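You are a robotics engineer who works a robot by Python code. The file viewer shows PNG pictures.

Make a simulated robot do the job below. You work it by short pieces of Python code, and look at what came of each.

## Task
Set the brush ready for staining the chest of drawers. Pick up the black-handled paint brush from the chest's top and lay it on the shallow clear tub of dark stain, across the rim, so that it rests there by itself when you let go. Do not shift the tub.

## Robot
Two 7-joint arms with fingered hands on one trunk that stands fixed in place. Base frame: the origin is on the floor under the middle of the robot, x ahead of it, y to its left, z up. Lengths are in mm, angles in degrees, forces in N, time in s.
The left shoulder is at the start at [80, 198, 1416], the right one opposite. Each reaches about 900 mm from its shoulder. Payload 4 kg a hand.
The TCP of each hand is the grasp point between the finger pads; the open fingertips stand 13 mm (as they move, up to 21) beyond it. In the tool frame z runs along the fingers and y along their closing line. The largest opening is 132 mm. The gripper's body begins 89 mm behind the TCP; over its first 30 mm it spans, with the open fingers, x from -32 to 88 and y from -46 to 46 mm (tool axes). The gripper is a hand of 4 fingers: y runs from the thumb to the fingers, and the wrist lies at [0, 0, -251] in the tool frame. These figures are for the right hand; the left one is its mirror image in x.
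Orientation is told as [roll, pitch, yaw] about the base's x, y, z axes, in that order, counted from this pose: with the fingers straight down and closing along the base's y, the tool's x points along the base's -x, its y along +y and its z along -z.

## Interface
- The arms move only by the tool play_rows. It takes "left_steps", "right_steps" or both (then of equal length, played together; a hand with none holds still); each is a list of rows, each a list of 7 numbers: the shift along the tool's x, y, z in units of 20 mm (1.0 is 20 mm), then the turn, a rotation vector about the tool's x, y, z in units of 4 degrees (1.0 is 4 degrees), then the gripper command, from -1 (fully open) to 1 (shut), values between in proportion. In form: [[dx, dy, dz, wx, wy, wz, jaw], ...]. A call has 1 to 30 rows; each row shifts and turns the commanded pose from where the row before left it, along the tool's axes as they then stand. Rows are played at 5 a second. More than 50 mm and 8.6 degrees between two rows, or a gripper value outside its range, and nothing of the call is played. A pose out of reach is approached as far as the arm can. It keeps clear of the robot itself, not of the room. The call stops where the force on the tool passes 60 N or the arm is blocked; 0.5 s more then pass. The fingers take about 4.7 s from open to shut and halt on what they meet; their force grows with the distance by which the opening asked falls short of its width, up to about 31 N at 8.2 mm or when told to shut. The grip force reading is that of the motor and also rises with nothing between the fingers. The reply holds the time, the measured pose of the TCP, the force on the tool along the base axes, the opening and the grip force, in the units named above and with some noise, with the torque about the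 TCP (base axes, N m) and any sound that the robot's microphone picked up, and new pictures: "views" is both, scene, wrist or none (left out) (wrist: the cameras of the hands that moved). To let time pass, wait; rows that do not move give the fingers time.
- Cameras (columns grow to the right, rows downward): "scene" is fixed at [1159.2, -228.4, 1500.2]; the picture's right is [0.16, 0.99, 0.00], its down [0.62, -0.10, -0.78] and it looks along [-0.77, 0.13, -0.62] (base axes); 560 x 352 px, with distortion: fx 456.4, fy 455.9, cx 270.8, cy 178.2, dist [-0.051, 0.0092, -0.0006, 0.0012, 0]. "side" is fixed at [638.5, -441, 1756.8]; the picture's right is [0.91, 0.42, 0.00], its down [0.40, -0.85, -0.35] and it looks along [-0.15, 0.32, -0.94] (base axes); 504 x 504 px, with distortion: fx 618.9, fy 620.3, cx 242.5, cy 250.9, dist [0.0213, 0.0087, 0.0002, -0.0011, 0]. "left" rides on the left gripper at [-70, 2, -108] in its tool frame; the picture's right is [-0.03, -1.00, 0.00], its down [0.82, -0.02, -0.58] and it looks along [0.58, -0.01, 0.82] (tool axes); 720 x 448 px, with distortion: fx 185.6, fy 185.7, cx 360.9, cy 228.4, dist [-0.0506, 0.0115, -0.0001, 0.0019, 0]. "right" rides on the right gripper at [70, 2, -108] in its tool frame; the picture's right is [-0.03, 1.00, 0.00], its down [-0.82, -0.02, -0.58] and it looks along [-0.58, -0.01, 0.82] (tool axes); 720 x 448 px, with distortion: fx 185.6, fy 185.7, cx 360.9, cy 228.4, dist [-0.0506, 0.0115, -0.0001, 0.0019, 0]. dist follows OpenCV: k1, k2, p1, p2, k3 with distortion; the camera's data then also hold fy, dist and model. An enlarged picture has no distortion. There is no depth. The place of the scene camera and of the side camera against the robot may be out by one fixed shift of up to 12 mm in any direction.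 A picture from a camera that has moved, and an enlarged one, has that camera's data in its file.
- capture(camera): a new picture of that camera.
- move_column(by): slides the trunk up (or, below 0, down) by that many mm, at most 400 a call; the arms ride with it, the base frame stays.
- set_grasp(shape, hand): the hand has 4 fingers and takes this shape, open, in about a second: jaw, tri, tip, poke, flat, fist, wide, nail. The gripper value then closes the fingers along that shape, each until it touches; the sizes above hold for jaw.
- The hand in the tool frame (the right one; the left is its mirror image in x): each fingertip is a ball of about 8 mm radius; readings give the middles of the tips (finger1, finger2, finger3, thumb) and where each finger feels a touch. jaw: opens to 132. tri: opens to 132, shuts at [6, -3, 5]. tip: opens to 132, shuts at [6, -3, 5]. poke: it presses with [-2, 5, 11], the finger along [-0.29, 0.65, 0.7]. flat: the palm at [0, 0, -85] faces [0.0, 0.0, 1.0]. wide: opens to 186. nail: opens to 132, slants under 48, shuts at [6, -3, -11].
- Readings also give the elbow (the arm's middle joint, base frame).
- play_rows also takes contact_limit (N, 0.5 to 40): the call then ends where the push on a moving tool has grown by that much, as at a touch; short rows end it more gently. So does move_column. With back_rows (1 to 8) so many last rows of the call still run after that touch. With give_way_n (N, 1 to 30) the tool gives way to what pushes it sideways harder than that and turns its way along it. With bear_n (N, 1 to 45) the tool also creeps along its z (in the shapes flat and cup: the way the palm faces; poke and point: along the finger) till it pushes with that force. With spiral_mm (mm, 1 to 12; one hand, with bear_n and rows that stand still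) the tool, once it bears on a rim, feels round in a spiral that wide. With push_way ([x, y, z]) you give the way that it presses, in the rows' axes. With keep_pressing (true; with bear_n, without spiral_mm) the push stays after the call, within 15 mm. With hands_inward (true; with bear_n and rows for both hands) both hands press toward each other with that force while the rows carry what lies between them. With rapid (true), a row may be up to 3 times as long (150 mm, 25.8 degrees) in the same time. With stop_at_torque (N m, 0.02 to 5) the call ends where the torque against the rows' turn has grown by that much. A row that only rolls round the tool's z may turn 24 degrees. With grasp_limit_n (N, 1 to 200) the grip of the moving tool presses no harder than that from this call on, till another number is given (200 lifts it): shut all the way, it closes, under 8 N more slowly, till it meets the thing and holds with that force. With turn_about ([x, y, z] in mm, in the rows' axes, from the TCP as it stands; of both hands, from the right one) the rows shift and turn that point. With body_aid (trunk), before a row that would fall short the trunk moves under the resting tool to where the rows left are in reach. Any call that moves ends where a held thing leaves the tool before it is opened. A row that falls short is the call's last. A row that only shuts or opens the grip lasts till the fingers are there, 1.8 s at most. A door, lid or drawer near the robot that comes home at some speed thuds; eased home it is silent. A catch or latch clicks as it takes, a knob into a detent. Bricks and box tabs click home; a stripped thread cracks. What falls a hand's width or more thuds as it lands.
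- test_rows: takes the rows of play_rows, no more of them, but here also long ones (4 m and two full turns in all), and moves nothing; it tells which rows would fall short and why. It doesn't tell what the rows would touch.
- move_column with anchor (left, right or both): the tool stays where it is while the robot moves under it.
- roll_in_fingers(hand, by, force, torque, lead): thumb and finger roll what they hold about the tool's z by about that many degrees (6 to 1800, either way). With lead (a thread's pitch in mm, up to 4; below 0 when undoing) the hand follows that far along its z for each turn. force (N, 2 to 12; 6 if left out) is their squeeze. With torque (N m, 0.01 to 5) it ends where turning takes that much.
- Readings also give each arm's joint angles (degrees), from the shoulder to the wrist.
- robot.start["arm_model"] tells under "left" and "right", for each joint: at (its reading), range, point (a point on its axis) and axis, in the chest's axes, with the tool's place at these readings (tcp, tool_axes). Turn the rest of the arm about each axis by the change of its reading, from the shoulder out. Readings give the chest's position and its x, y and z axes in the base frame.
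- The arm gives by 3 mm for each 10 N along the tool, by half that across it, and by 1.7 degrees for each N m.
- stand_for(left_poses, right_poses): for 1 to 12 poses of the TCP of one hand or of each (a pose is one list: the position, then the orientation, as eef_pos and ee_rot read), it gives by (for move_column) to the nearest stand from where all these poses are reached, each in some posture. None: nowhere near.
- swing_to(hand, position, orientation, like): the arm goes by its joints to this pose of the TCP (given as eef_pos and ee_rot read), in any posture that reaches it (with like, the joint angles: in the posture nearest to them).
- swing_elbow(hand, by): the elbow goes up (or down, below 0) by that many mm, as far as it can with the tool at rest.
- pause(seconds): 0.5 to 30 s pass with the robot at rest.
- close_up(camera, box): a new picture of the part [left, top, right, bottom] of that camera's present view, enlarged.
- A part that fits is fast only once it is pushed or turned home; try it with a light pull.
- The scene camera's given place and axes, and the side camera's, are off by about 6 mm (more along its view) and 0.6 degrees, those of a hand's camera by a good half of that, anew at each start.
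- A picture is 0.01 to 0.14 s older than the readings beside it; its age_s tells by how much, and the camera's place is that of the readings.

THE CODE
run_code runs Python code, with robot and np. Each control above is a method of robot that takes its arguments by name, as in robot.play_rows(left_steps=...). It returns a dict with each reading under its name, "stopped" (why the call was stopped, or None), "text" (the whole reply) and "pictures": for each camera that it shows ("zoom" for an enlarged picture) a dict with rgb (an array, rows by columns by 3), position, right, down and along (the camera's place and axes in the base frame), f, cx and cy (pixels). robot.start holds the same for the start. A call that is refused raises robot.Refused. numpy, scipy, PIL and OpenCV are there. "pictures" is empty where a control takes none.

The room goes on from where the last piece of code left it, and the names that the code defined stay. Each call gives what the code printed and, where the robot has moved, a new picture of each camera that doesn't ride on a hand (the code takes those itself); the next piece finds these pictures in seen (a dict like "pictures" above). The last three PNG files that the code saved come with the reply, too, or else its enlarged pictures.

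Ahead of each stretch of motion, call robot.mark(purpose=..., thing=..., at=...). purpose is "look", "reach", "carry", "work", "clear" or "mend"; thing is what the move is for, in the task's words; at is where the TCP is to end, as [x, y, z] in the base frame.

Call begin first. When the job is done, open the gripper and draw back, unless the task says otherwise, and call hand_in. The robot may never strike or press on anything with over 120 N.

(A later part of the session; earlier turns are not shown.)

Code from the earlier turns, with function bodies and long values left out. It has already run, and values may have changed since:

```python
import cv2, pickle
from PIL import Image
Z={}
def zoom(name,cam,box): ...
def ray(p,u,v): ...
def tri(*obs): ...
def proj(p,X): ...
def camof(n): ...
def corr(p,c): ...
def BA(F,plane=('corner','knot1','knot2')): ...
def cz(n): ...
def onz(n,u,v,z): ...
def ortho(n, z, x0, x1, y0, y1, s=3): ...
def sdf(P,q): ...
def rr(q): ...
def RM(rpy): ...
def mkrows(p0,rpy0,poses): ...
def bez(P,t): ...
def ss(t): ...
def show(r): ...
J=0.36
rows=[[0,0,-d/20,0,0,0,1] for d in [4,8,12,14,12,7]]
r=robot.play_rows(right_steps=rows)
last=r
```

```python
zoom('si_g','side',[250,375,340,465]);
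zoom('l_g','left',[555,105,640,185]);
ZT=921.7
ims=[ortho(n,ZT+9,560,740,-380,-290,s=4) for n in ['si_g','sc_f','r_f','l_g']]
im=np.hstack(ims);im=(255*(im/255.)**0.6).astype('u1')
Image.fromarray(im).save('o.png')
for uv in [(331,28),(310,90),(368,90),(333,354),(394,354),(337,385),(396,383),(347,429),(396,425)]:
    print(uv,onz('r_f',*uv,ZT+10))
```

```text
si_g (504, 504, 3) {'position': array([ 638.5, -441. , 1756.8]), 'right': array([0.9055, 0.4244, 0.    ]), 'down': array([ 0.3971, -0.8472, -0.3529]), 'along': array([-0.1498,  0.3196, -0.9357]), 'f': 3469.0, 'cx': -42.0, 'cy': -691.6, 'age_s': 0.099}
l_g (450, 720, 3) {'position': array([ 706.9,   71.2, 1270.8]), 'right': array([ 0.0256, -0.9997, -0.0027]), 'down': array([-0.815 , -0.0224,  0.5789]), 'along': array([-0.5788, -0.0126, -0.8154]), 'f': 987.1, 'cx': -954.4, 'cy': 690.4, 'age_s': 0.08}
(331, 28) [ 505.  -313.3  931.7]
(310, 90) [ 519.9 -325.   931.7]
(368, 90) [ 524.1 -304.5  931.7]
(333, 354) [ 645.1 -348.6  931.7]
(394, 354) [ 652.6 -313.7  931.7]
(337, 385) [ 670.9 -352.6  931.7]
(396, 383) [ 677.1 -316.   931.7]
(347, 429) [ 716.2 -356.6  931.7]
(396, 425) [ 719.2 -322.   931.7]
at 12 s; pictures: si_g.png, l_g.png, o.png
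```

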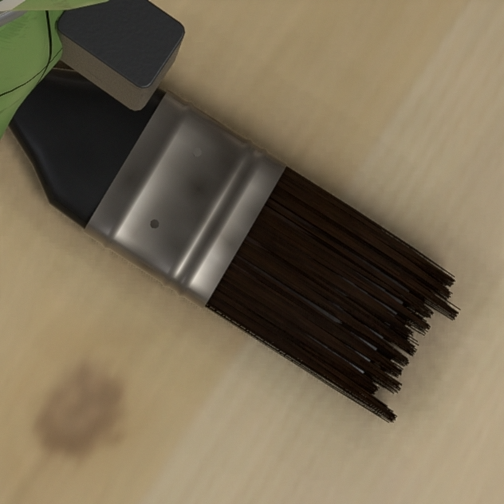

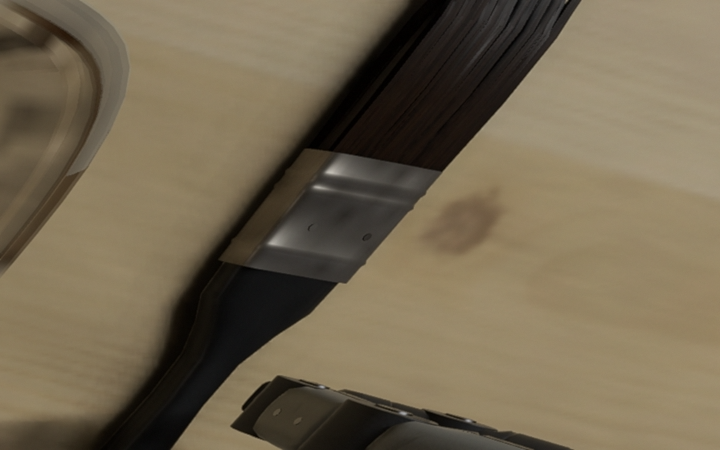

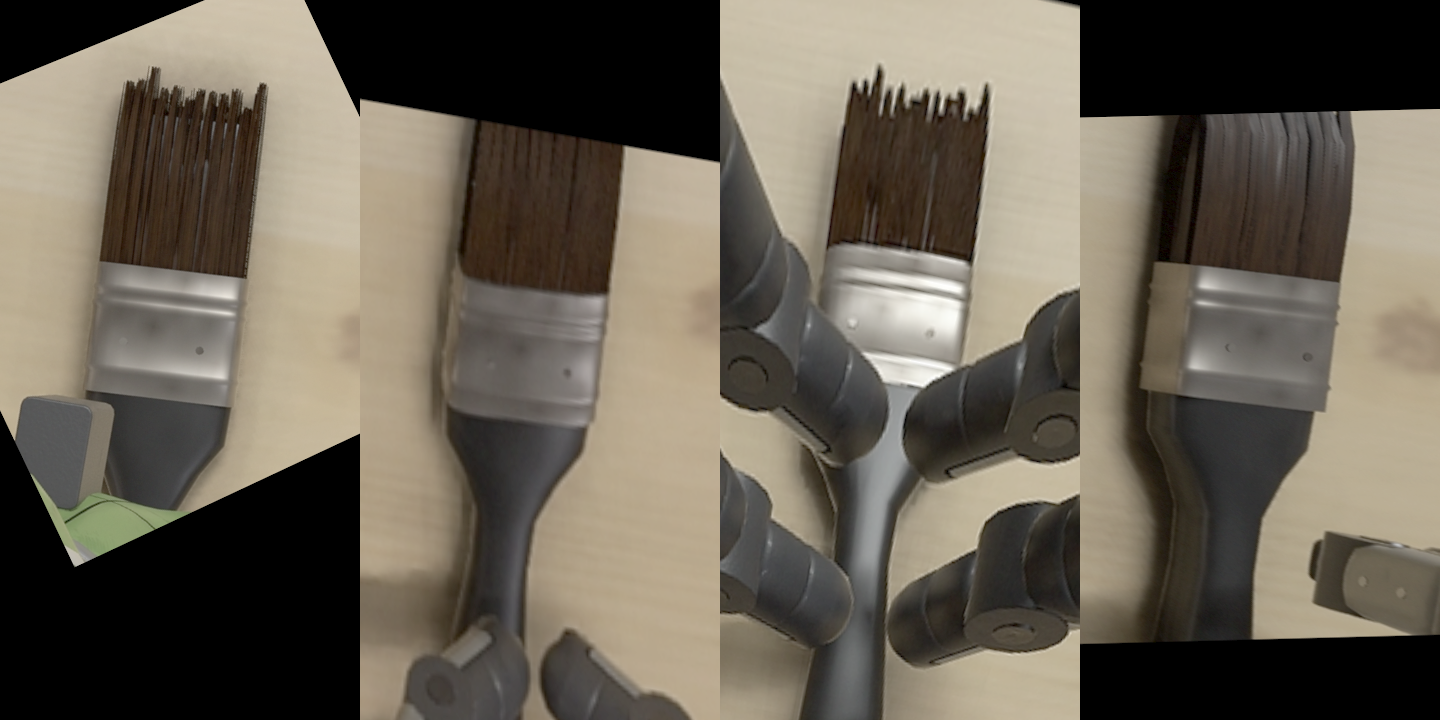

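```python
p0=last['right_eef_pos'];o0=last['right_ee_rot']
G2=np.array([652.0,-331.3]);ang2=-6.7;J2=0.15
N=12
P=[p0,[615,-326,972],[*G2,978],[*G2,944]]
poses=[(bez(P,ss(i/N)),np.array(o0)*(1-ss(i/N))+np.array([-0.1,0.2,ang2])*ss(i/N),J2 if i>7 else 0.87+(J2-0.87)*i/8) for i in range(1,N+1)]
robot.mark(purpose='mend',thing='black-handled paint brush',at=[float(G2[0]),float(G2[1]),935.])
r=robot.play_rows(right_steps=mkrows(p0,o0,poses));show(r)
if r['stopped'] is None:
    r=robot.play_rows(right_steps=[[0,0,1.5/20,0,0,0,J2] for i in range(9)],contact_limit=2.5);show(r)
last=r
zoom('r_h','right',[260,60,460,300]);
zoom('sc_h','scene',[100,225,200,305]);
zoom('l_h','left',[545,105,640,195]);
```

```text
stopped None
t: 14.5
right_eef_pos: [651.5, -332.4, 942.5]
right_ee_rot: [-0.1, 0.0, -6.5]
right_ft_force: [0.6, 0.0, 0.2]
right_torque: [0.01, 0.02, 0.0]
right_grip_width: 55.0
right_finger_force: 0.0
right_shape: jaw
right_fingertips: [[17.6, 34.7, 5.4], [-17.9, 35.3, 5.3], [-18.0, -36.1, 5.7], [18.4, -36.7, 5.3]]
right_joint angles: [13.2, 43.3, 17.0, 28.2, 145.8, 107.1, 49.2]
right_elbow: [351.0, -261.9, 1241.6]
right joints allow a turn about the tool's z of: [120.0, -220.0]
trunk travel left (down, up): [-824.0, 16.0]
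chest position: [5.5, -0.8, 1413.8]
stopped stopped in row 8 (right hand): the force on the tool changed by as much as was asked; the commanded pose now lies on the row's line, as far along as the tool got
t: 16.7
right_eef_pos: [652.9, -331.8, 934.5]
right_ee_rot: [-0.1, 0.0, -6.5]
right_ft_force: [-0.7, -0.4, 1.0]
right_torque: [-0.02, 0.0, -0.01]
right_grip_width: 55.5
right_finger_force: 0.1
right_shape: jaw
right_fingertips: [[17.6, 35.1, 4.4], [-17.9, 35.3, 5.3], [-18.0, -36.1, 5.7], [18.4, -36.7, 5.3]]
right_touch: [[17.5, 36.1, 15.4], -, [-19.3, -36.6, 15.7], -]
right_joint angles: [13.1, 45.0, 14.5, 27.3, 146.9, 104.8, 50.4]
right_elbow: [354.4, -262.9, 1241.5]
right joints allow a turn about the tool's z of: [120.0, -220.0]
trunk travel left (down, up): [-824.0, 16.0]
chest position: [5.4, -0.7, 1413.8]
stopped in row 8 (right hand): the force on the tool changed by as much as was asked; the commanded pose now lies on the row's line, as far along as the tool got
r_h (450, 720, 3) {'position': array([ 582.7, -320.4, 1043.9]), 'right': array([ 0.1377,  0.9905, -0.0025]), 'down': array([ 0.8087, -0.111 ,  0.5775]), 'along': array([ 0.5718, -0.0816, -0.8163]), 'f': 334.3, 'cx': 362.9, 'cy': 317.9, 'age_s': 0.1}
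sc_h (350, 560, 3) {'position': array([1159.2, -228.4, 1500.2]), 'right': array([0.1617, 0.9868, 0.    ]), 'down': array([ 0.6167, -0.101 , -0.7807]), 'along': array([-0.7704,  0.1262, -0.625 ]), 'f': 1957.4, 'cx': 803.1, 'cy': -201.4, 'age_s': 0.076}
l_h (450, 720, 3) {'position': array([ 707.3,   71. , 1270.8]), 'right': array([ 0.0255, -0.9997, -0.0027]), 'down': array([-0.8151, -0.0223,  0.5787]), 'along': array([-0.5787, -0.0125, -0.8155]), 'f': 877.7, 'cx': -783.0, 'cy': 613.9, 'age_s': 0.079}
at 17 s; pictures: scene, side, r_h.png, sc_h.png, l_h.png
```

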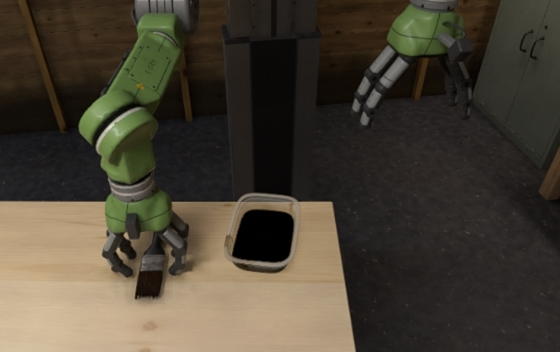

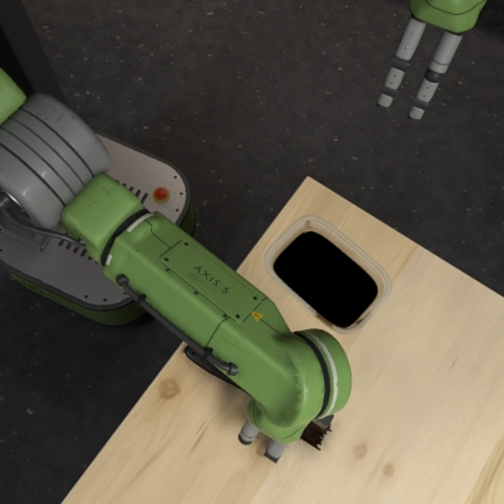

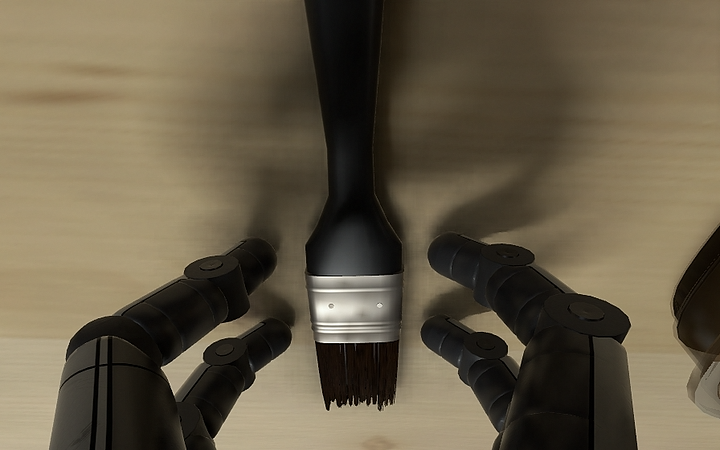

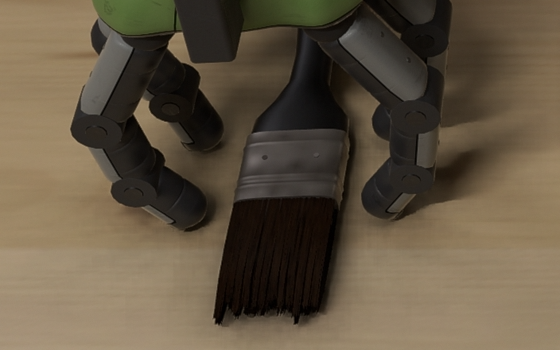

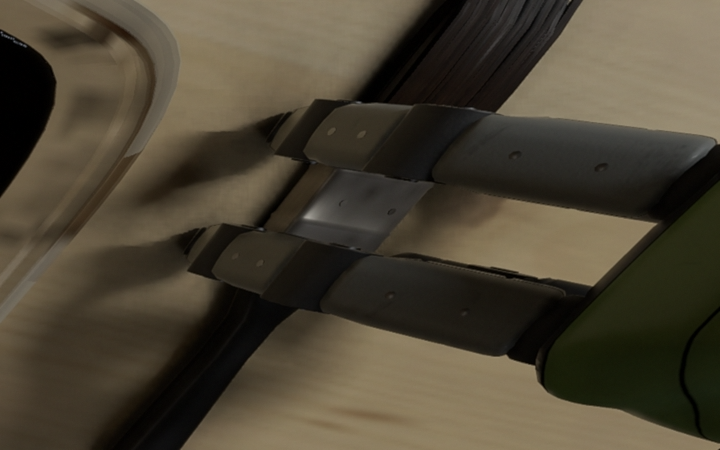

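```python
robot.mark(purpose='reach',thing='black-handled paint brush',at=[652.5,-331.8,934.])
r=robot.play_rows(right_steps=[[0,0,0,0,0,0,1]]*3,grasp_limit_n=10,bear_n=3);show(r);last=r
zoom('r_i','right',[300,150,410,260]);
zoom('sc_i','scene',[100,225,200,305]);
```

```text
stopped None
t: 19.0
right_eef_pos: [652.5, -331.8, 934.4]
right_ee_rot: [-0.1, 0.1, -6.5]
right_ft_force: [-0.9, -1.4, 3.8]
right_mean force: [-0.52, -0.39, 3.18]
right_torque: [0.0, 0.14, 0.04]
right_grip_width: 30.4
right_finger_force: 9.8
right_shape: jaw
right_fingertips: [[17.8, 24.3, 4.8], [-18.4, 24.1, 4.4], [-18.3, -24.2, 4.9], [18.1, -20.9, 4.9]]
right_touch: [[18.1, 18.8, 6.7], [-18.4, 19.2, 5.3], [-18.1, -17.9, 6.5], [18.4, -15.7, 7.5]]
right_joint angles: [13.1, 45.1, 14.4, 27.2, 146.9, 104.7, 50.5]
right_elbow: [352.6, -256.8, 1242.4]
right joints allow a turn about the tool's z of: [120.0, -220.0]
trunk travel left (down, up): [-824.0, 16.0]
chest position: [5.0, -0.7, 1413.8]
r_i (450, 720, 3) {'position': array([ 582.4, -320.4, 1043.7]), 'right': array([ 0.1377,  0.9905, -0.0033]), 'down': array([ 0.8091, -0.1106,  0.577 ]), 'along': array([ 0.5712, -0.0821, -0.8167]), 'f': 750.0, 'cx': 384.9, 'cy': 321.4, 'age_s': 0.092}
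sc_i (350, 560, 3) {'position': array([1159.2, -228.4, 1500.2]), 'right': array([0.1617, 0.9868, 0.    ]), 'down': array([ 0.6167, -0.101 , -0.7807]), 'along': array([-0.7704,  0.1262, -0.625 ]), 'f': 1957.4, 'cx': 803.1, 'cy': -201.4, 'age_s': 0.068}
at 19 s; pictures: scene, side, r_i.png, sc_i.png
```

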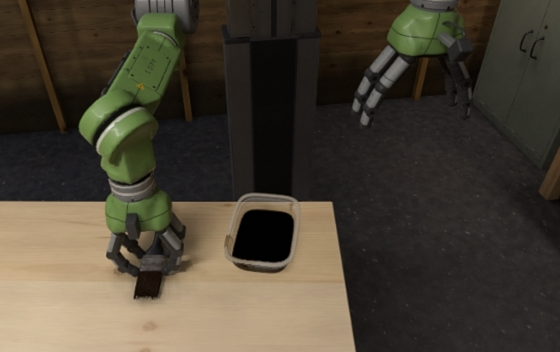

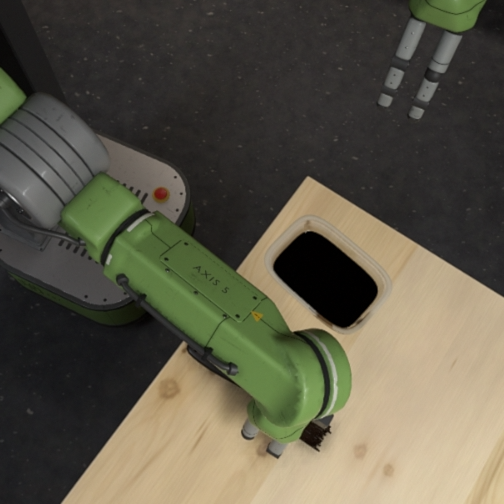

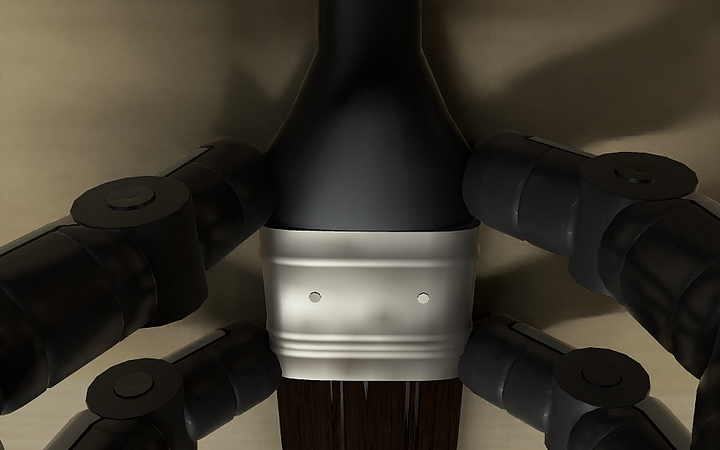

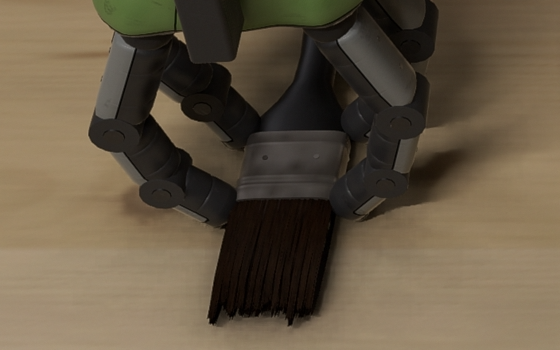

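```python
r=robot.capture(camera='right');Z['right2']=r['pictures']['right']
robot.mark(purpose='carry',thing='black-handled paint brush',at=[652.5,-331.8,990.])
rows=[[0,0,-d/20,0,0,0,1] for d in [2,4,6,8,8,8,8,7,5]]
r=robot.play_rows(right_steps=rows);show(r);last=r
r=robot.capture(camera='right');Z['right3']=r['pictures']['right']
Image.fromarray(np.vstack([Z['right2']['rgb'],Z['right3']['rgb']])).save('cmp.png')
zoom('sc_j','scene',[80,160,210,290]);
zoom('l_j','left',[470,60,700,240]);
```

```text
stopped None
t: 21.1
right_eef_pos: [652.4, -331.8, 988.9]
right_ee_rot: [-0.1, 0.0, -6.5]
right_ft_force: [0.4, -0.3, -0.1]
right_torque: [-0.03, 0.01, 0.0]
right_grip_width: 30.3
right_finger_force: 10.1
right_shape: jaw
right_fingertips: [[17.8, 24.3, 4.8], [-18.4, 24.1, 4.4], [-18.3, -24.2, 4.9], [18.1, -20.9, 4.9]]
right_touch: [[18.2, 19.0, 7.3], [-17.9, 18.5, 5.6], [-18.5, -19.1, 6.1], [17.9, -15.3, 7.3]]
right_joint angles: [13.2, 40.1, 25.6, 30.0, 140.5, 117.4, 43.9]
right_elbow: [347.9, -261.6, 1247.5]
right joints allow a turn about the tool's z of: [130.0, -220.0]
trunk travel left (down, up): [-824.0, 16.0]
chest position: [5.6, -0.8, 1413.8]
sc_j (350, 560, 3) {'position': array([1159.2, -228.4, 1500.2]), 'right': array([0.1617, 0.9868, 0.    ]), 'down': array([ 0.6167, -0.101 , -0.7807]), 'along': array([-0.7704,  0.1262, -0.625 ]), 'f': 1211.6, 'cx': 617.6, 'cy': 48.6, 'age_s': 0.089}
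l_j (450, 720, 3) {'position': array([ 707.3,   71. , 1270.7]), 'right': array([ 0.0256, -0.9997, -0.0028]), 'down': array([-0.815 , -0.0225,  0.5789]), 'along': array([-0.5789, -0.0125, -0.8154]), 'f': 441.2, 'cx': -185.1, 'cy': 420.9, 'age_s': 0.091}
at 21 s; pictures: scene, side, cmp.png, sc_j.png, l_j.png
```

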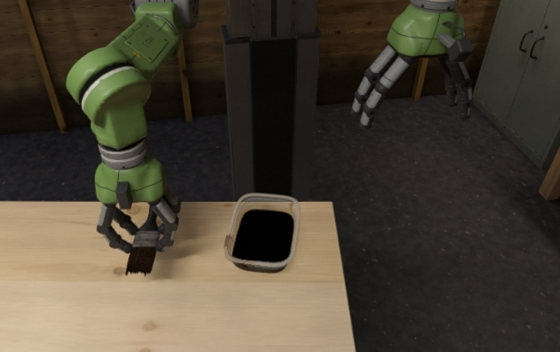

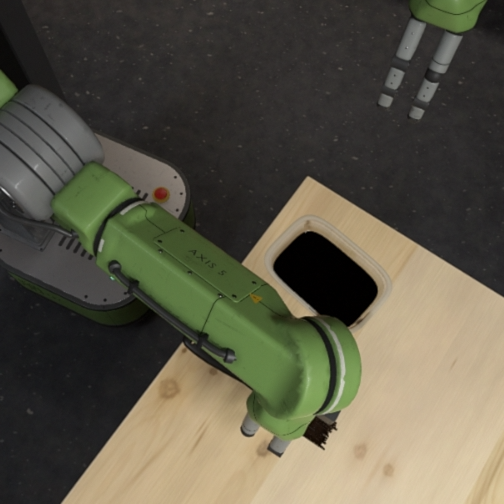

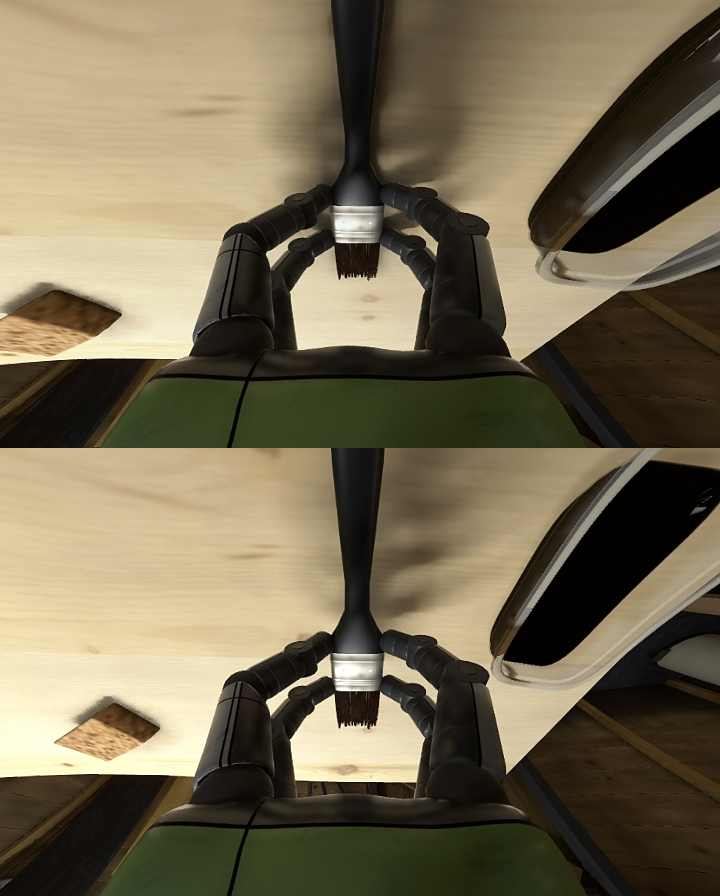

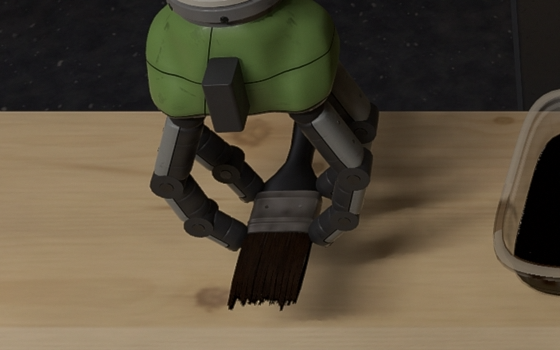

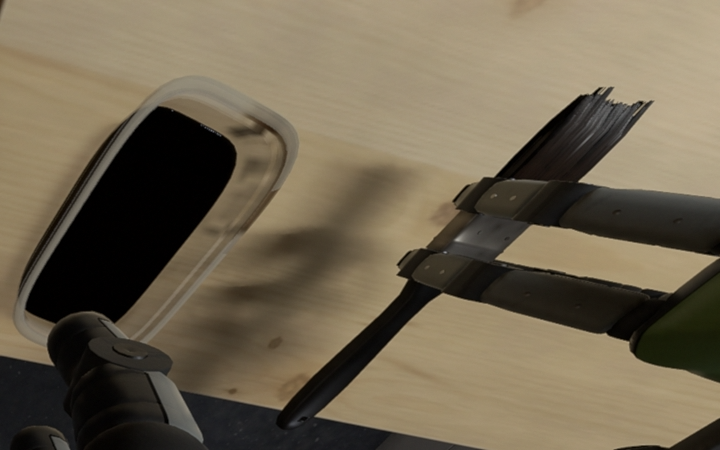

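```python
p0=last['right_eef_pos'];o0=last['right_ee_rot']
T=np.array([642.5,-127.5]);yaw=74.0
N=19
P=[p0,[652,-310,1016],[644,-150,1016],[*T,992]]
poses=[(bez(P,ss(i/N)),np.array(o0)*(1-ss(i/N))+np.array([0,0,yaw])*ss(i/N),1) for i in range(1,N+1)]
rows=mkrows(p0,o0,poses)
t=robot.test_rows(right_steps=rows+[[0,0,1,0,0,0,1],[0,0,-5,0,0,0,0]])['text'];print(t)
if t.startswith('every row is in reach'):
    robot.mark(purpose='carry',thing='black-handled paint brush',at=[642.5,-127.5,978.])
    r=robot.play_rows(right_steps=rows);show(r);last=r
    r=robot.capture(camera='right');Z['right4']=r['pictures']['right'];Image.fromarray(Z['right4']['rgb']).save('right4.png')
    zoom('sc_k','scene',[175,170,325,280]);
    zoom('l_k','left',[430,70,620,210]);
```

```text
every row is in reach
right fingertips at the last pose, as now bent (base frame): [[615.0, -137.0, 1067.0], [625.0, -103.0, 1067.0], [671.0, -116.0, 1067.0], [658.0, -150.0, 1067.0]]
stopped None
t: 25.1
right_eef_pos: [644.5, -125.7, 990.3]
right_ee_rot: [0.3, -0.1, 73.8]
right_ft_force: [-0.9, -0.5, -0.4]
right_torque: [0.05, -0.02, -0.02]
right_grip_width: 30.3
right_finger_force: 10.2
right_shape: jaw
right_fingertips: [[17.8, 24.3, 4.8], [-18.4, 24.1, 4.4], [-18.3, -24.2, 4.9], [18.1, -20.9, 4.9]]
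right_touch: [[17.4, 18.4, 6.8], [-17.9, 19.1, 5.9], [-18.2, -18.7, 5.3], [19.0, -16.8, 6.8]]
right_joint angles: [-7.2, 31.3, 38.4, 26.7, 139.9, 118.9, -16.9]
right_elbow: [334.2, -166.1, 1247.3]
right joints allow a turn about the tool's z of: [190.0, -160.0]
trunk travel left (down, up): [-824.0, 16.0]
chest position: [5.4, 0.1, 1413.7]
sc_k (350, 560, 3) {'position': array([1159.2, -228.4, 1500.2]), 'right': array([0.1617, 0.9868, 0.    ]), 'down': array([ 0.6167, -0.101 , -0.7807]), 'along': array([-0.7704,  0.1262, -0.625 ]), 'f': 1443.0, 'cx': 346.3, 'cy': 25.8, 'age_s': 0.07}
l_k (450, 720, 3) {'position': array([ 707. ,   72.9, 1270.5]), 'right': array([ 0.0243, -0.9997, -0.0027]), 'down': array([-0.8159, -0.0214,  0.5778]), 'along': array([-0.5777, -0.0118, -0.8162]), 'f': 564.8, 'cx': -159.6, 'cy': 506.2, 'age_s': 0.072}
at 25 s; pictures: scene, side, right4.png, sc_k.png, l_k.png
```

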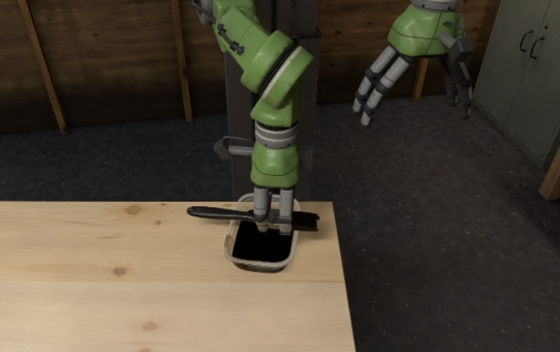

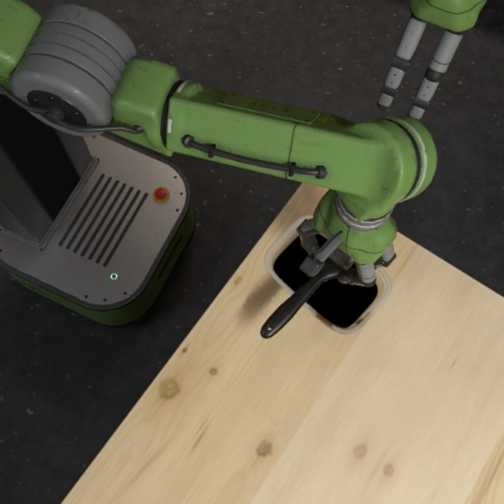

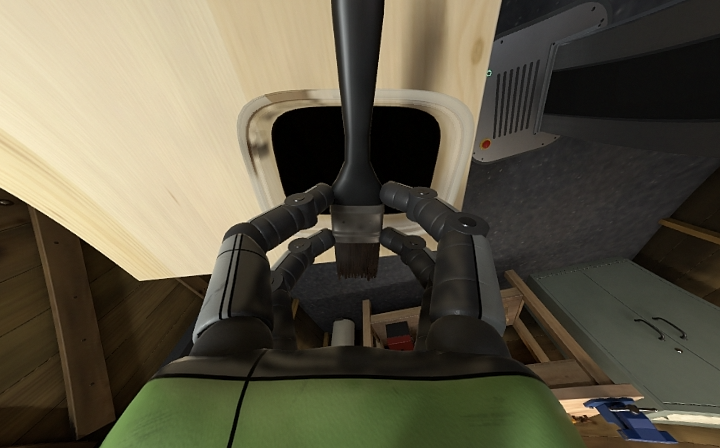

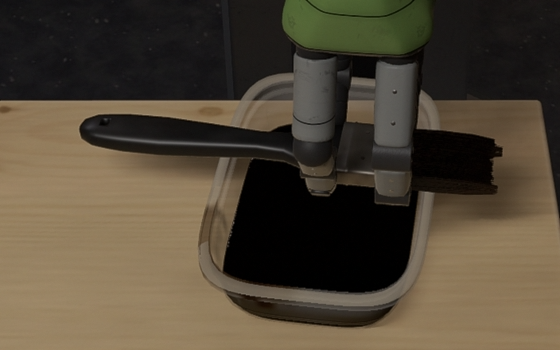

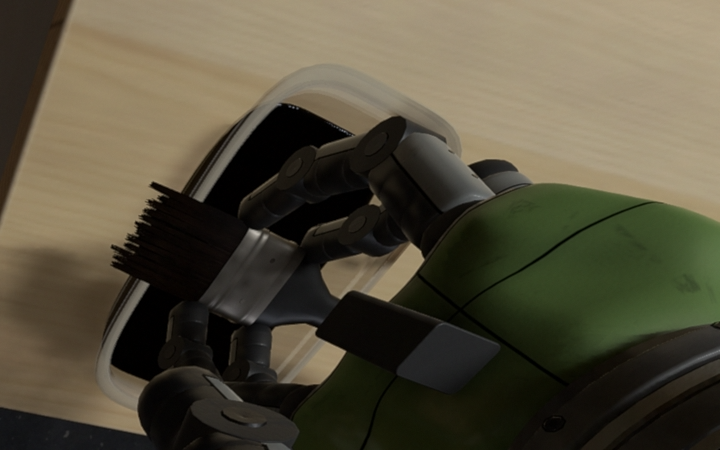

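```python
zoom('r_k','right',[220,75,490,275]);
pos=np.array(last['right_eef_pos']);R=RM([0,0,73.8])
p=cz('r_k');im=(255*(p['rgb']/255.)**0.7).astype('u1').copy()
for x in [-38,-32,-26,0,70,78]:
    for y in range(-90,91,10):
        X=pos+R@[x,y,pos[2]-962.5];uv=proj(p,X);cv2.circle(im,(int(round(uv[0])),int(round(uv[1]))),1,(255,0,0) if x!=-26 else (0,255,0),-1)
Image.fromarray(im).resize((1440,900)).save('ov.png')
```

```text
r_k (450, 720, 3) {'position': array([ 621.6, -193.8, 1099.4]), 'right': array([-0.9528,  0.3038,  0.006 ]), 'down': array([0.251 , 0.7758, 0.5789]), 'along': array([ 0.1712,  0.5531, -0.8153]), 'f': 398.3, 'cx': 375.7, 'cy': 346.6, 'age_s': 0.093}
at 25 s; pictures: r_k.png, ov.png
```

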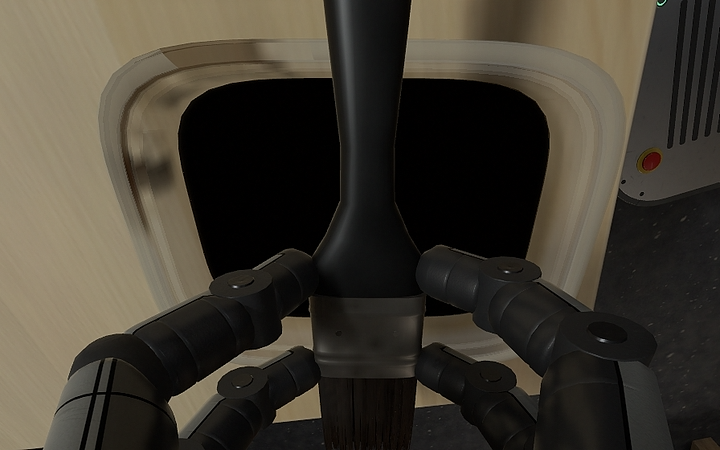

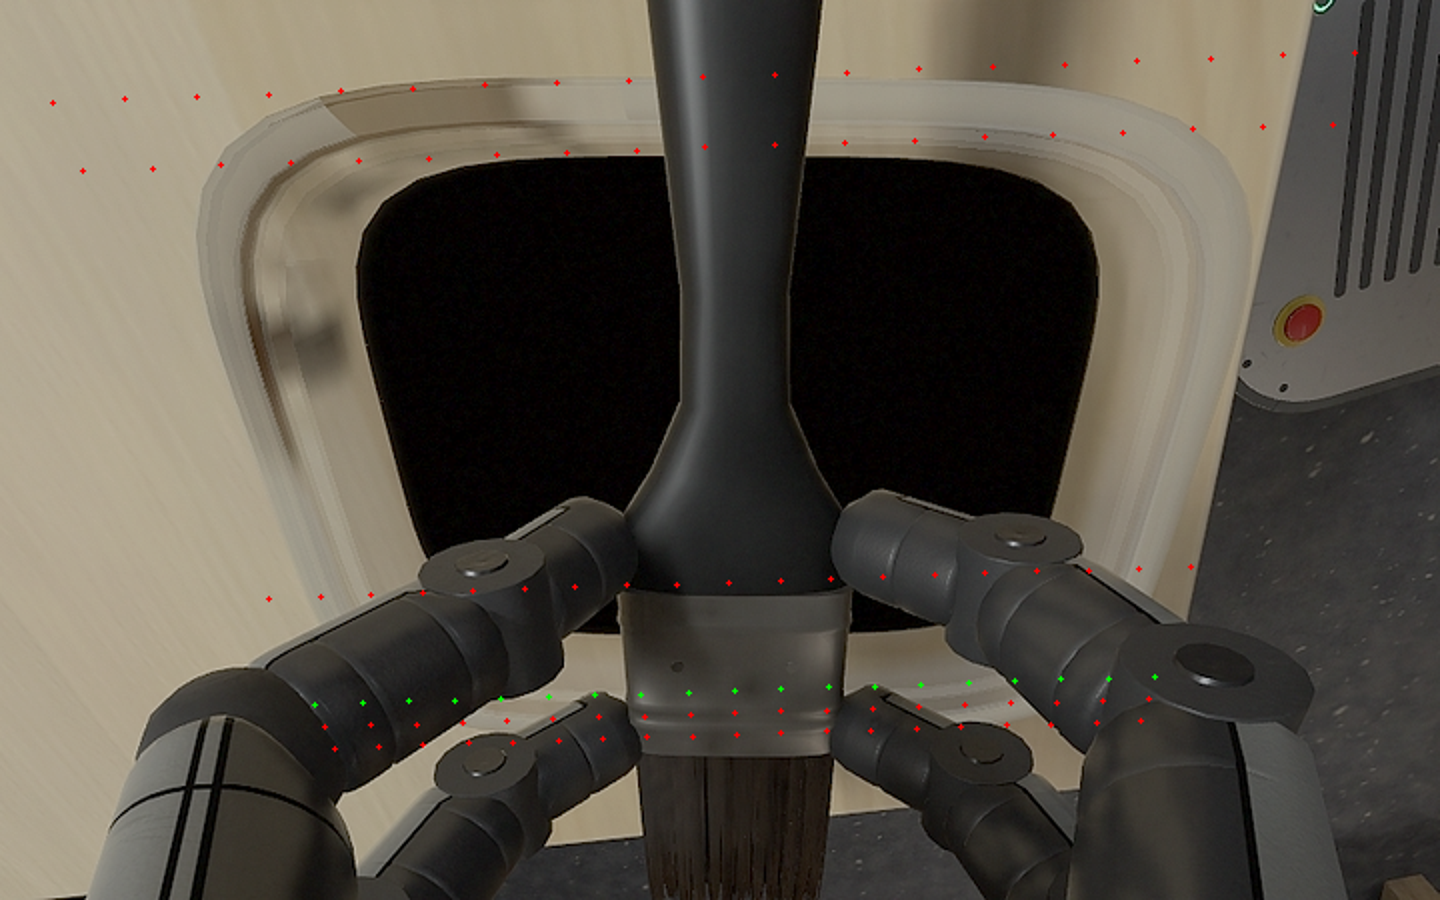

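```python
robot.mark(purpose='carry',thing='black-handled paint brush',at=[644.,-127.5,978.])
rows=[[0.5/20,0,2/20,0,0,0,1]]*4+[[0,0,1/20,0,0,0,1]]*9
r=robot.play_rows(right_steps=rows,contact_limit=1.5);show(r);last=r
zoom('r_l','right',[220,75,490,275]);
zoom('sc_l','scene',[175,170,325,280]);
zoom('l_l','left',[430,70,620,210]);
```

```text
stopped stopped in row 13 (right hand): the force on the tool changed by as much as was asked; the commanded pose now lies on the row's line, as far along as the tool got
t: 28.4
right_eef_pos: [643.0, -128.7, 977.8]
right_ee_rot: [0.3, 0.2, 73.8]
right_ft_force: [-0.1, -0.2, 0.7]
right_torque: [-0.04, -0.02, 0.0]
right_grip_width: 30.3
right_finger_force: 10.2
right_shape: jaw
right_fingertips: [[17.8, 24.3, 4.8], [-18.4, 24.1, 4.4], [-18.3, -24.2, 4.9], [18.1, -20.9, 4.9]]
right_touch: [[17.6, 19.5, 7.9], [-17.4, 18.8, 5.7], [-18.2, -19.2, 5.8], [17.9, -15.3, 7.5]]
right_joint angles: [-7.1, 31.5, 36.3, 27.0, 141.0, 116.7, -15.7]
right_elbow: [335.4, -166.7, 1242.6]
right joints allow a turn about the tool's z of: [190.0, -160.0]
trunk travel left (down, up): [-824.0, 16.0]
chest position: [5.3, 0.1, 1413.7]
stopped in row 13 (right hand): the force on the tool changed by as much as was asked; the commanded pose now lies on the row's line, as far along as the tool got
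r_l (450, 720, 3) {'position': array([ 622. , -194.1, 1085.5]), 'right': array([-0.9526,  0.3042,  0.0031]), 'down': array([0.2505, 0.7788, 0.5751]), 'along': array([ 0.1726,  0.5487, -0.8181]), 'f': 398.3, 'cx': 375.7, 'cy': 346.6, 'age_s': 0.088}
sc_l (350, 560, 3) {'position': array([1159.2, -228.4, 1500.2]), 'right': array([0.1617, 0.9868, 0.    ]), 'down': array([ 0.6167, -0.101 , -0.7807]), 'along': array([-0.7704,  0.1262, -0.625 ]), 'f': 1443.0, 'cx': 346.3, 'cy': 25.8, 'age_s': 0.098}
l_l (450, 720, 3) {'position': array([ 706.9,   72.9, 1270.7]), 'right': array([ 0.0242, -0.9997, -0.0027]), 'down': array([-0.816 , -0.0213,  0.5776]), 'along': array([-0.5775, -0.0119, -0.8163]), 'f': 564.8, 'cx': -159.6, 'cy': 506.2, 'age_s': 0.067}
at 28 s; pictures: scene, side, r_l.png, sc_l.png, l_l.png
```

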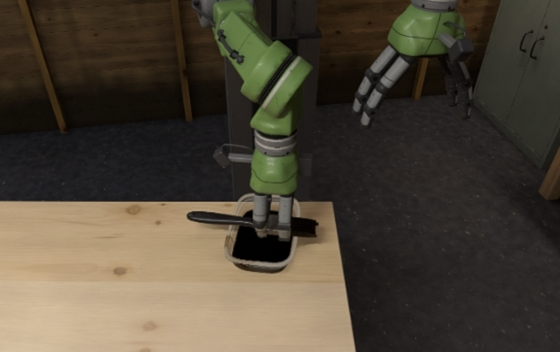

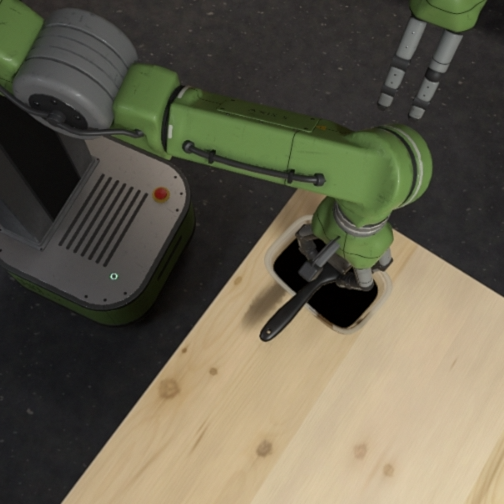

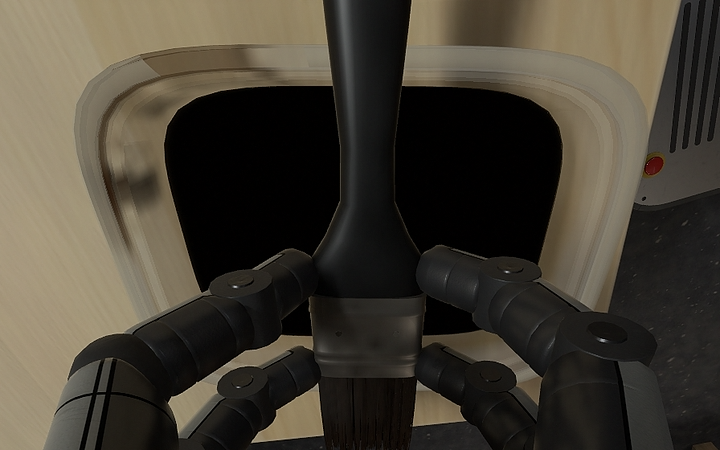

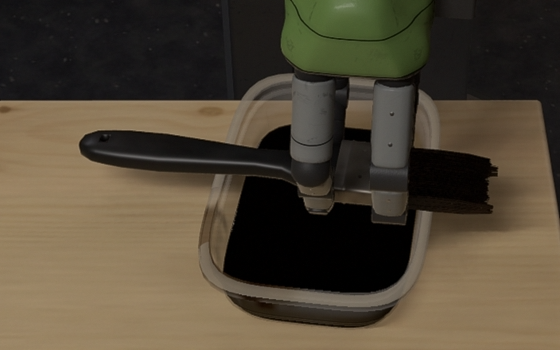

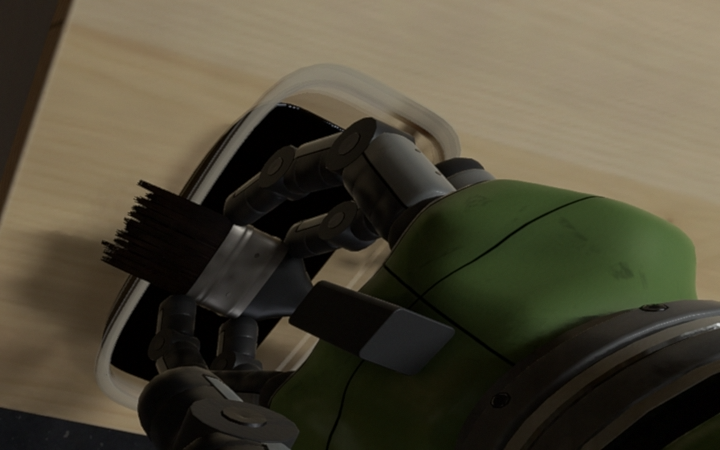

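```python
robot.mark(purpose='clear',thing='black-handled paint brush',at=[643.,-128.7,978.])
r=robot.play_rows(right_steps=[[0,0,0,0,0,0,j] for j in [0.45,0.35,0.25,0.12]]);show(r);last=r
zoom('r_m','right',[220,75,490,275]);
zoom('sc_m','scene',[175,170,325,280]);
zoom('l_m','left',[430,70,620,210]);
```

```text
stopped None
t: 30.5
right_eef_pos: [643.0, -128.6, 977.7]
right_ee_rot: [0.3, 0.1, 73.8]
right_ft_force: [0.8, 0.0, -0.8]
right_mean force: [-0.02, 0.06, 0.32]
right_torque: [-0.02, 0.0, -0.03]
right_grip_width: 57.2
right_finger_force: 0.1
right_shape: jaw
right_fingertips: [[18.6, 37.1, 4.6], [-18.0, 36.4, 5.1], [-17.3, -38.0, 4.7], [18.1, -37.0, 5.5]]
right_joint angles: [-7.1, 31.5, 36.3, 27.1, 141.1, 116.7, -15.7]
right_elbow: [335.4, -166.7, 1242.6]
right joints allow a turn about the tool's z of: [190.0, -160.0]
trunk travel left (down, up): [-824.0, 16.0]
chest position: [5.3, 0.1, 1413.7]
r_m (450, 720, 3) {'position': array([ 622. , -194.2, 1085.2]), 'right': array([-0.9526,  0.3044,  0.0031]), 'down': array([0.2504, 0.7778, 0.5765]), 'along': array([ 0.1731,  0.55  , -0.8171]), 'f': 398.3, 'cx': 375.7, 'cy': 346.6, 'age_s': 0.08}
sc_m (350, 560, 3) {'position': array([1159.2, -228.4, 1500.2]), 'right': array([0.1617, 0.9868, 0.    ]), 'down': array([ 0.6167, -0.101 , -0.7807]), 'along': array([-0.7704,  0.1262, -0.625 ]), 'f': 1443.0, 'cx': 346.3, 'cy': 25.8, 'age_s': 0.089}
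l_m (450, 720, 3) {'position': array([ 706.9,   72.9, 1270.6]), 'right': array([ 0.0242, -0.9997, -0.0027]), 'down': array([-0.816 , -0.0213,  0.5777]), 'along': array([-0.5776, -0.0119, -0.8162]), 'f': 564.8, 'cx': -159.6, 'cy': 506.2, 'age_s': 0.092}
at 31 s; pictures: scene, side, r_m.png, sc_m.png, l_m.png
```

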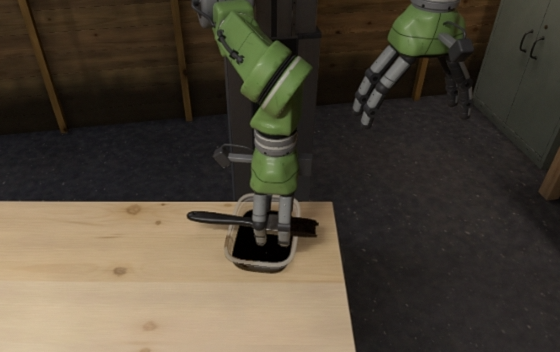

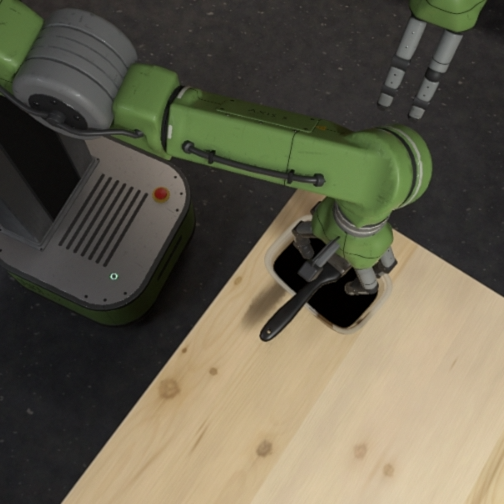

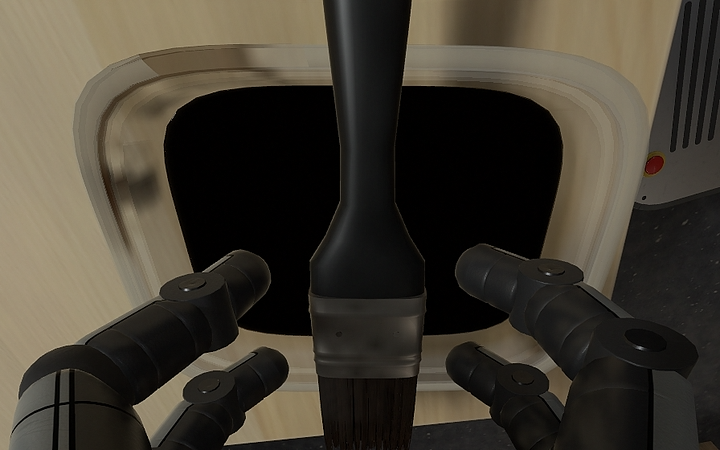

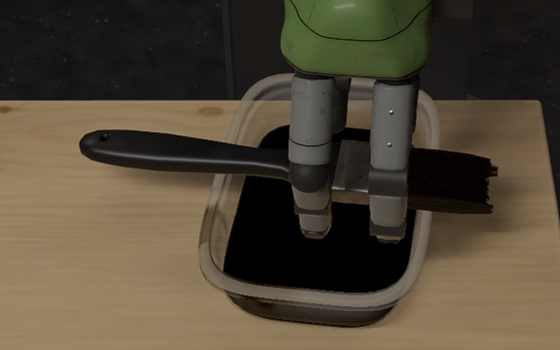

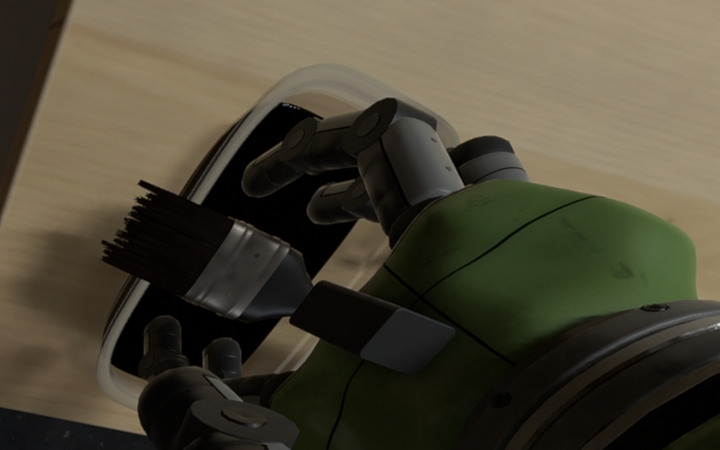

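```python
p0=np.array(last['right_eef_pos']);o0=last['right_ee_rot']
N=15;endp=[570.,-220.,1110.]
P=[p0,p0+[0,0,70],p0+[0,0,125],endp]
poses=[(bez(P,ss(i/N)),o0,0.12+(-1.12)*np.clip((i-2)/(N-2),0,1)) for i in range(1,N+1)]
rows=mkrows(p0,o0,poses)
t=robot.test_rows(right_steps=rows)['text'];print(t)
if t.startswith('every row is in reach'):
    robot.mark(purpose='clear',thing='black-handled paint brush',at=endp)
    r=robot.play_rows(right_steps=rows);show(r);last=r
    zoom('sc_n','scene',[210,180,315,285]);
    zoom('l_n','left',[430,70,620,210]);
    Image.fromarray(np.hstack([Z['sc_t']['rgb'],(Z['sc_t']['rgb']//2+Z['sc_n']['rgb']//2)])).save('cmp.png')
```

```text
every row is in reach
right fingertips at the last pose, as now bent (base frame): [[528.0, -227.0, 1105.0], [539.0, -193.0, 1105.0], [610.0, -213.0, 1105.0], [600.0, -248.0, 1105.0]]
stopped None
t: 34.0
right_eef_pos: [569.9, -221.0, 1110.2]
right_ee_rot: [0.1, -0.1, 73.8]
right_ft_force: [1.1, 0.1, 0.9]
right_torque: [0.01, -0.03, -0.01]
right_grip_width: 129.6
right_finger_force: 0.2
right_shape: jaw
right_fingertips: [[18.5, 73.9, 5.3], [-17.8, 73.9, 4.8], [-17.7, -74.2, 5.0], [18.6, -74.1, 5.0]]
right_joint angles: [2.7, 7.5, 81.8, 22.8, 120.9, 146.8, -45.6]
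right_elbow: [270.0, -205.7, 1282.0]
right joints allow a turn about the tool's z of: [230.0, -130.0]
trunk travel left (down, up): [-824.0, 16.0]
chest position: [4.1, -1.1, 1414.1]
sc_n (350, 560, 3) {'position': array([1159.2, -228.4, 1500.2]), 'right': array([0.1617, 0.9868, 0.    ]), 'down': array([ 0.6167, -0.101 , -0.7807]), 'along': array([-0.7704,  0.1262, -0.625 ]), 'f': 1512.3, 'cx': 307.8, 'cy': -6.0, 'age_s': 0.085}
l_n (450, 720, 3) {'position': array([ 706.9,   72.6, 1270.7]), 'right': array([ 0.0242, -0.9997, -0.0029]), 'down': array([-0.8159, -0.0215,  0.5778]), 'along': array([-0.5777, -0.0117, -0.8161]), 'f': 564.8, 'cx': -159.6, 'cy': 506.2, 'age_s': 0.087}
at 34 s; pictures: scene, side, sc_n.png, l_n.png, cmp.png
```

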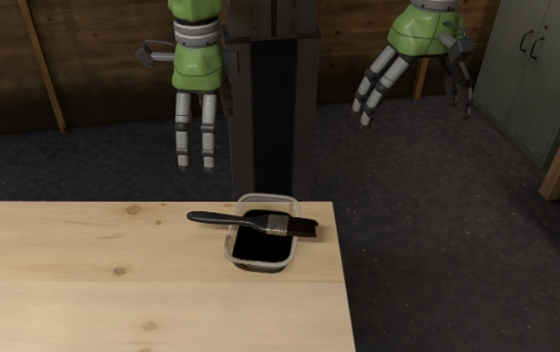

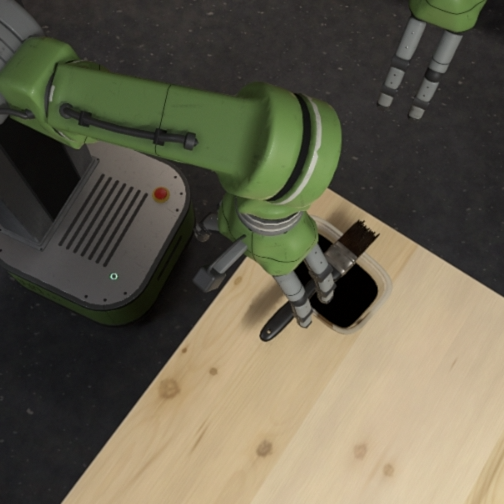

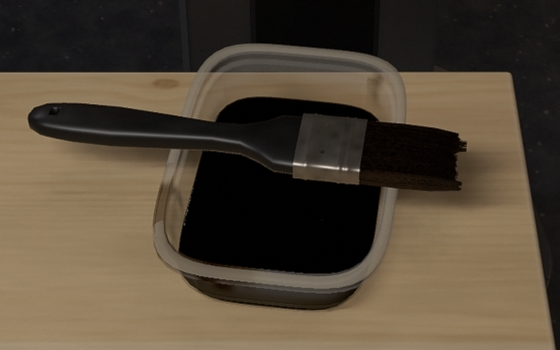

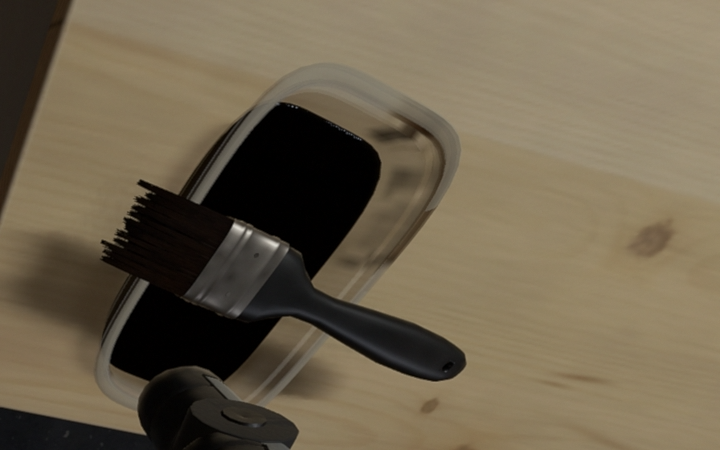

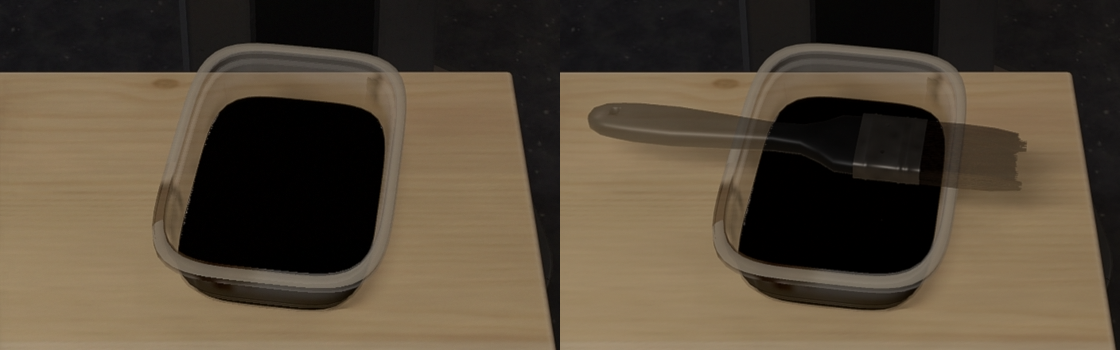

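Request:
hand_in()

```text
Handed in.
```

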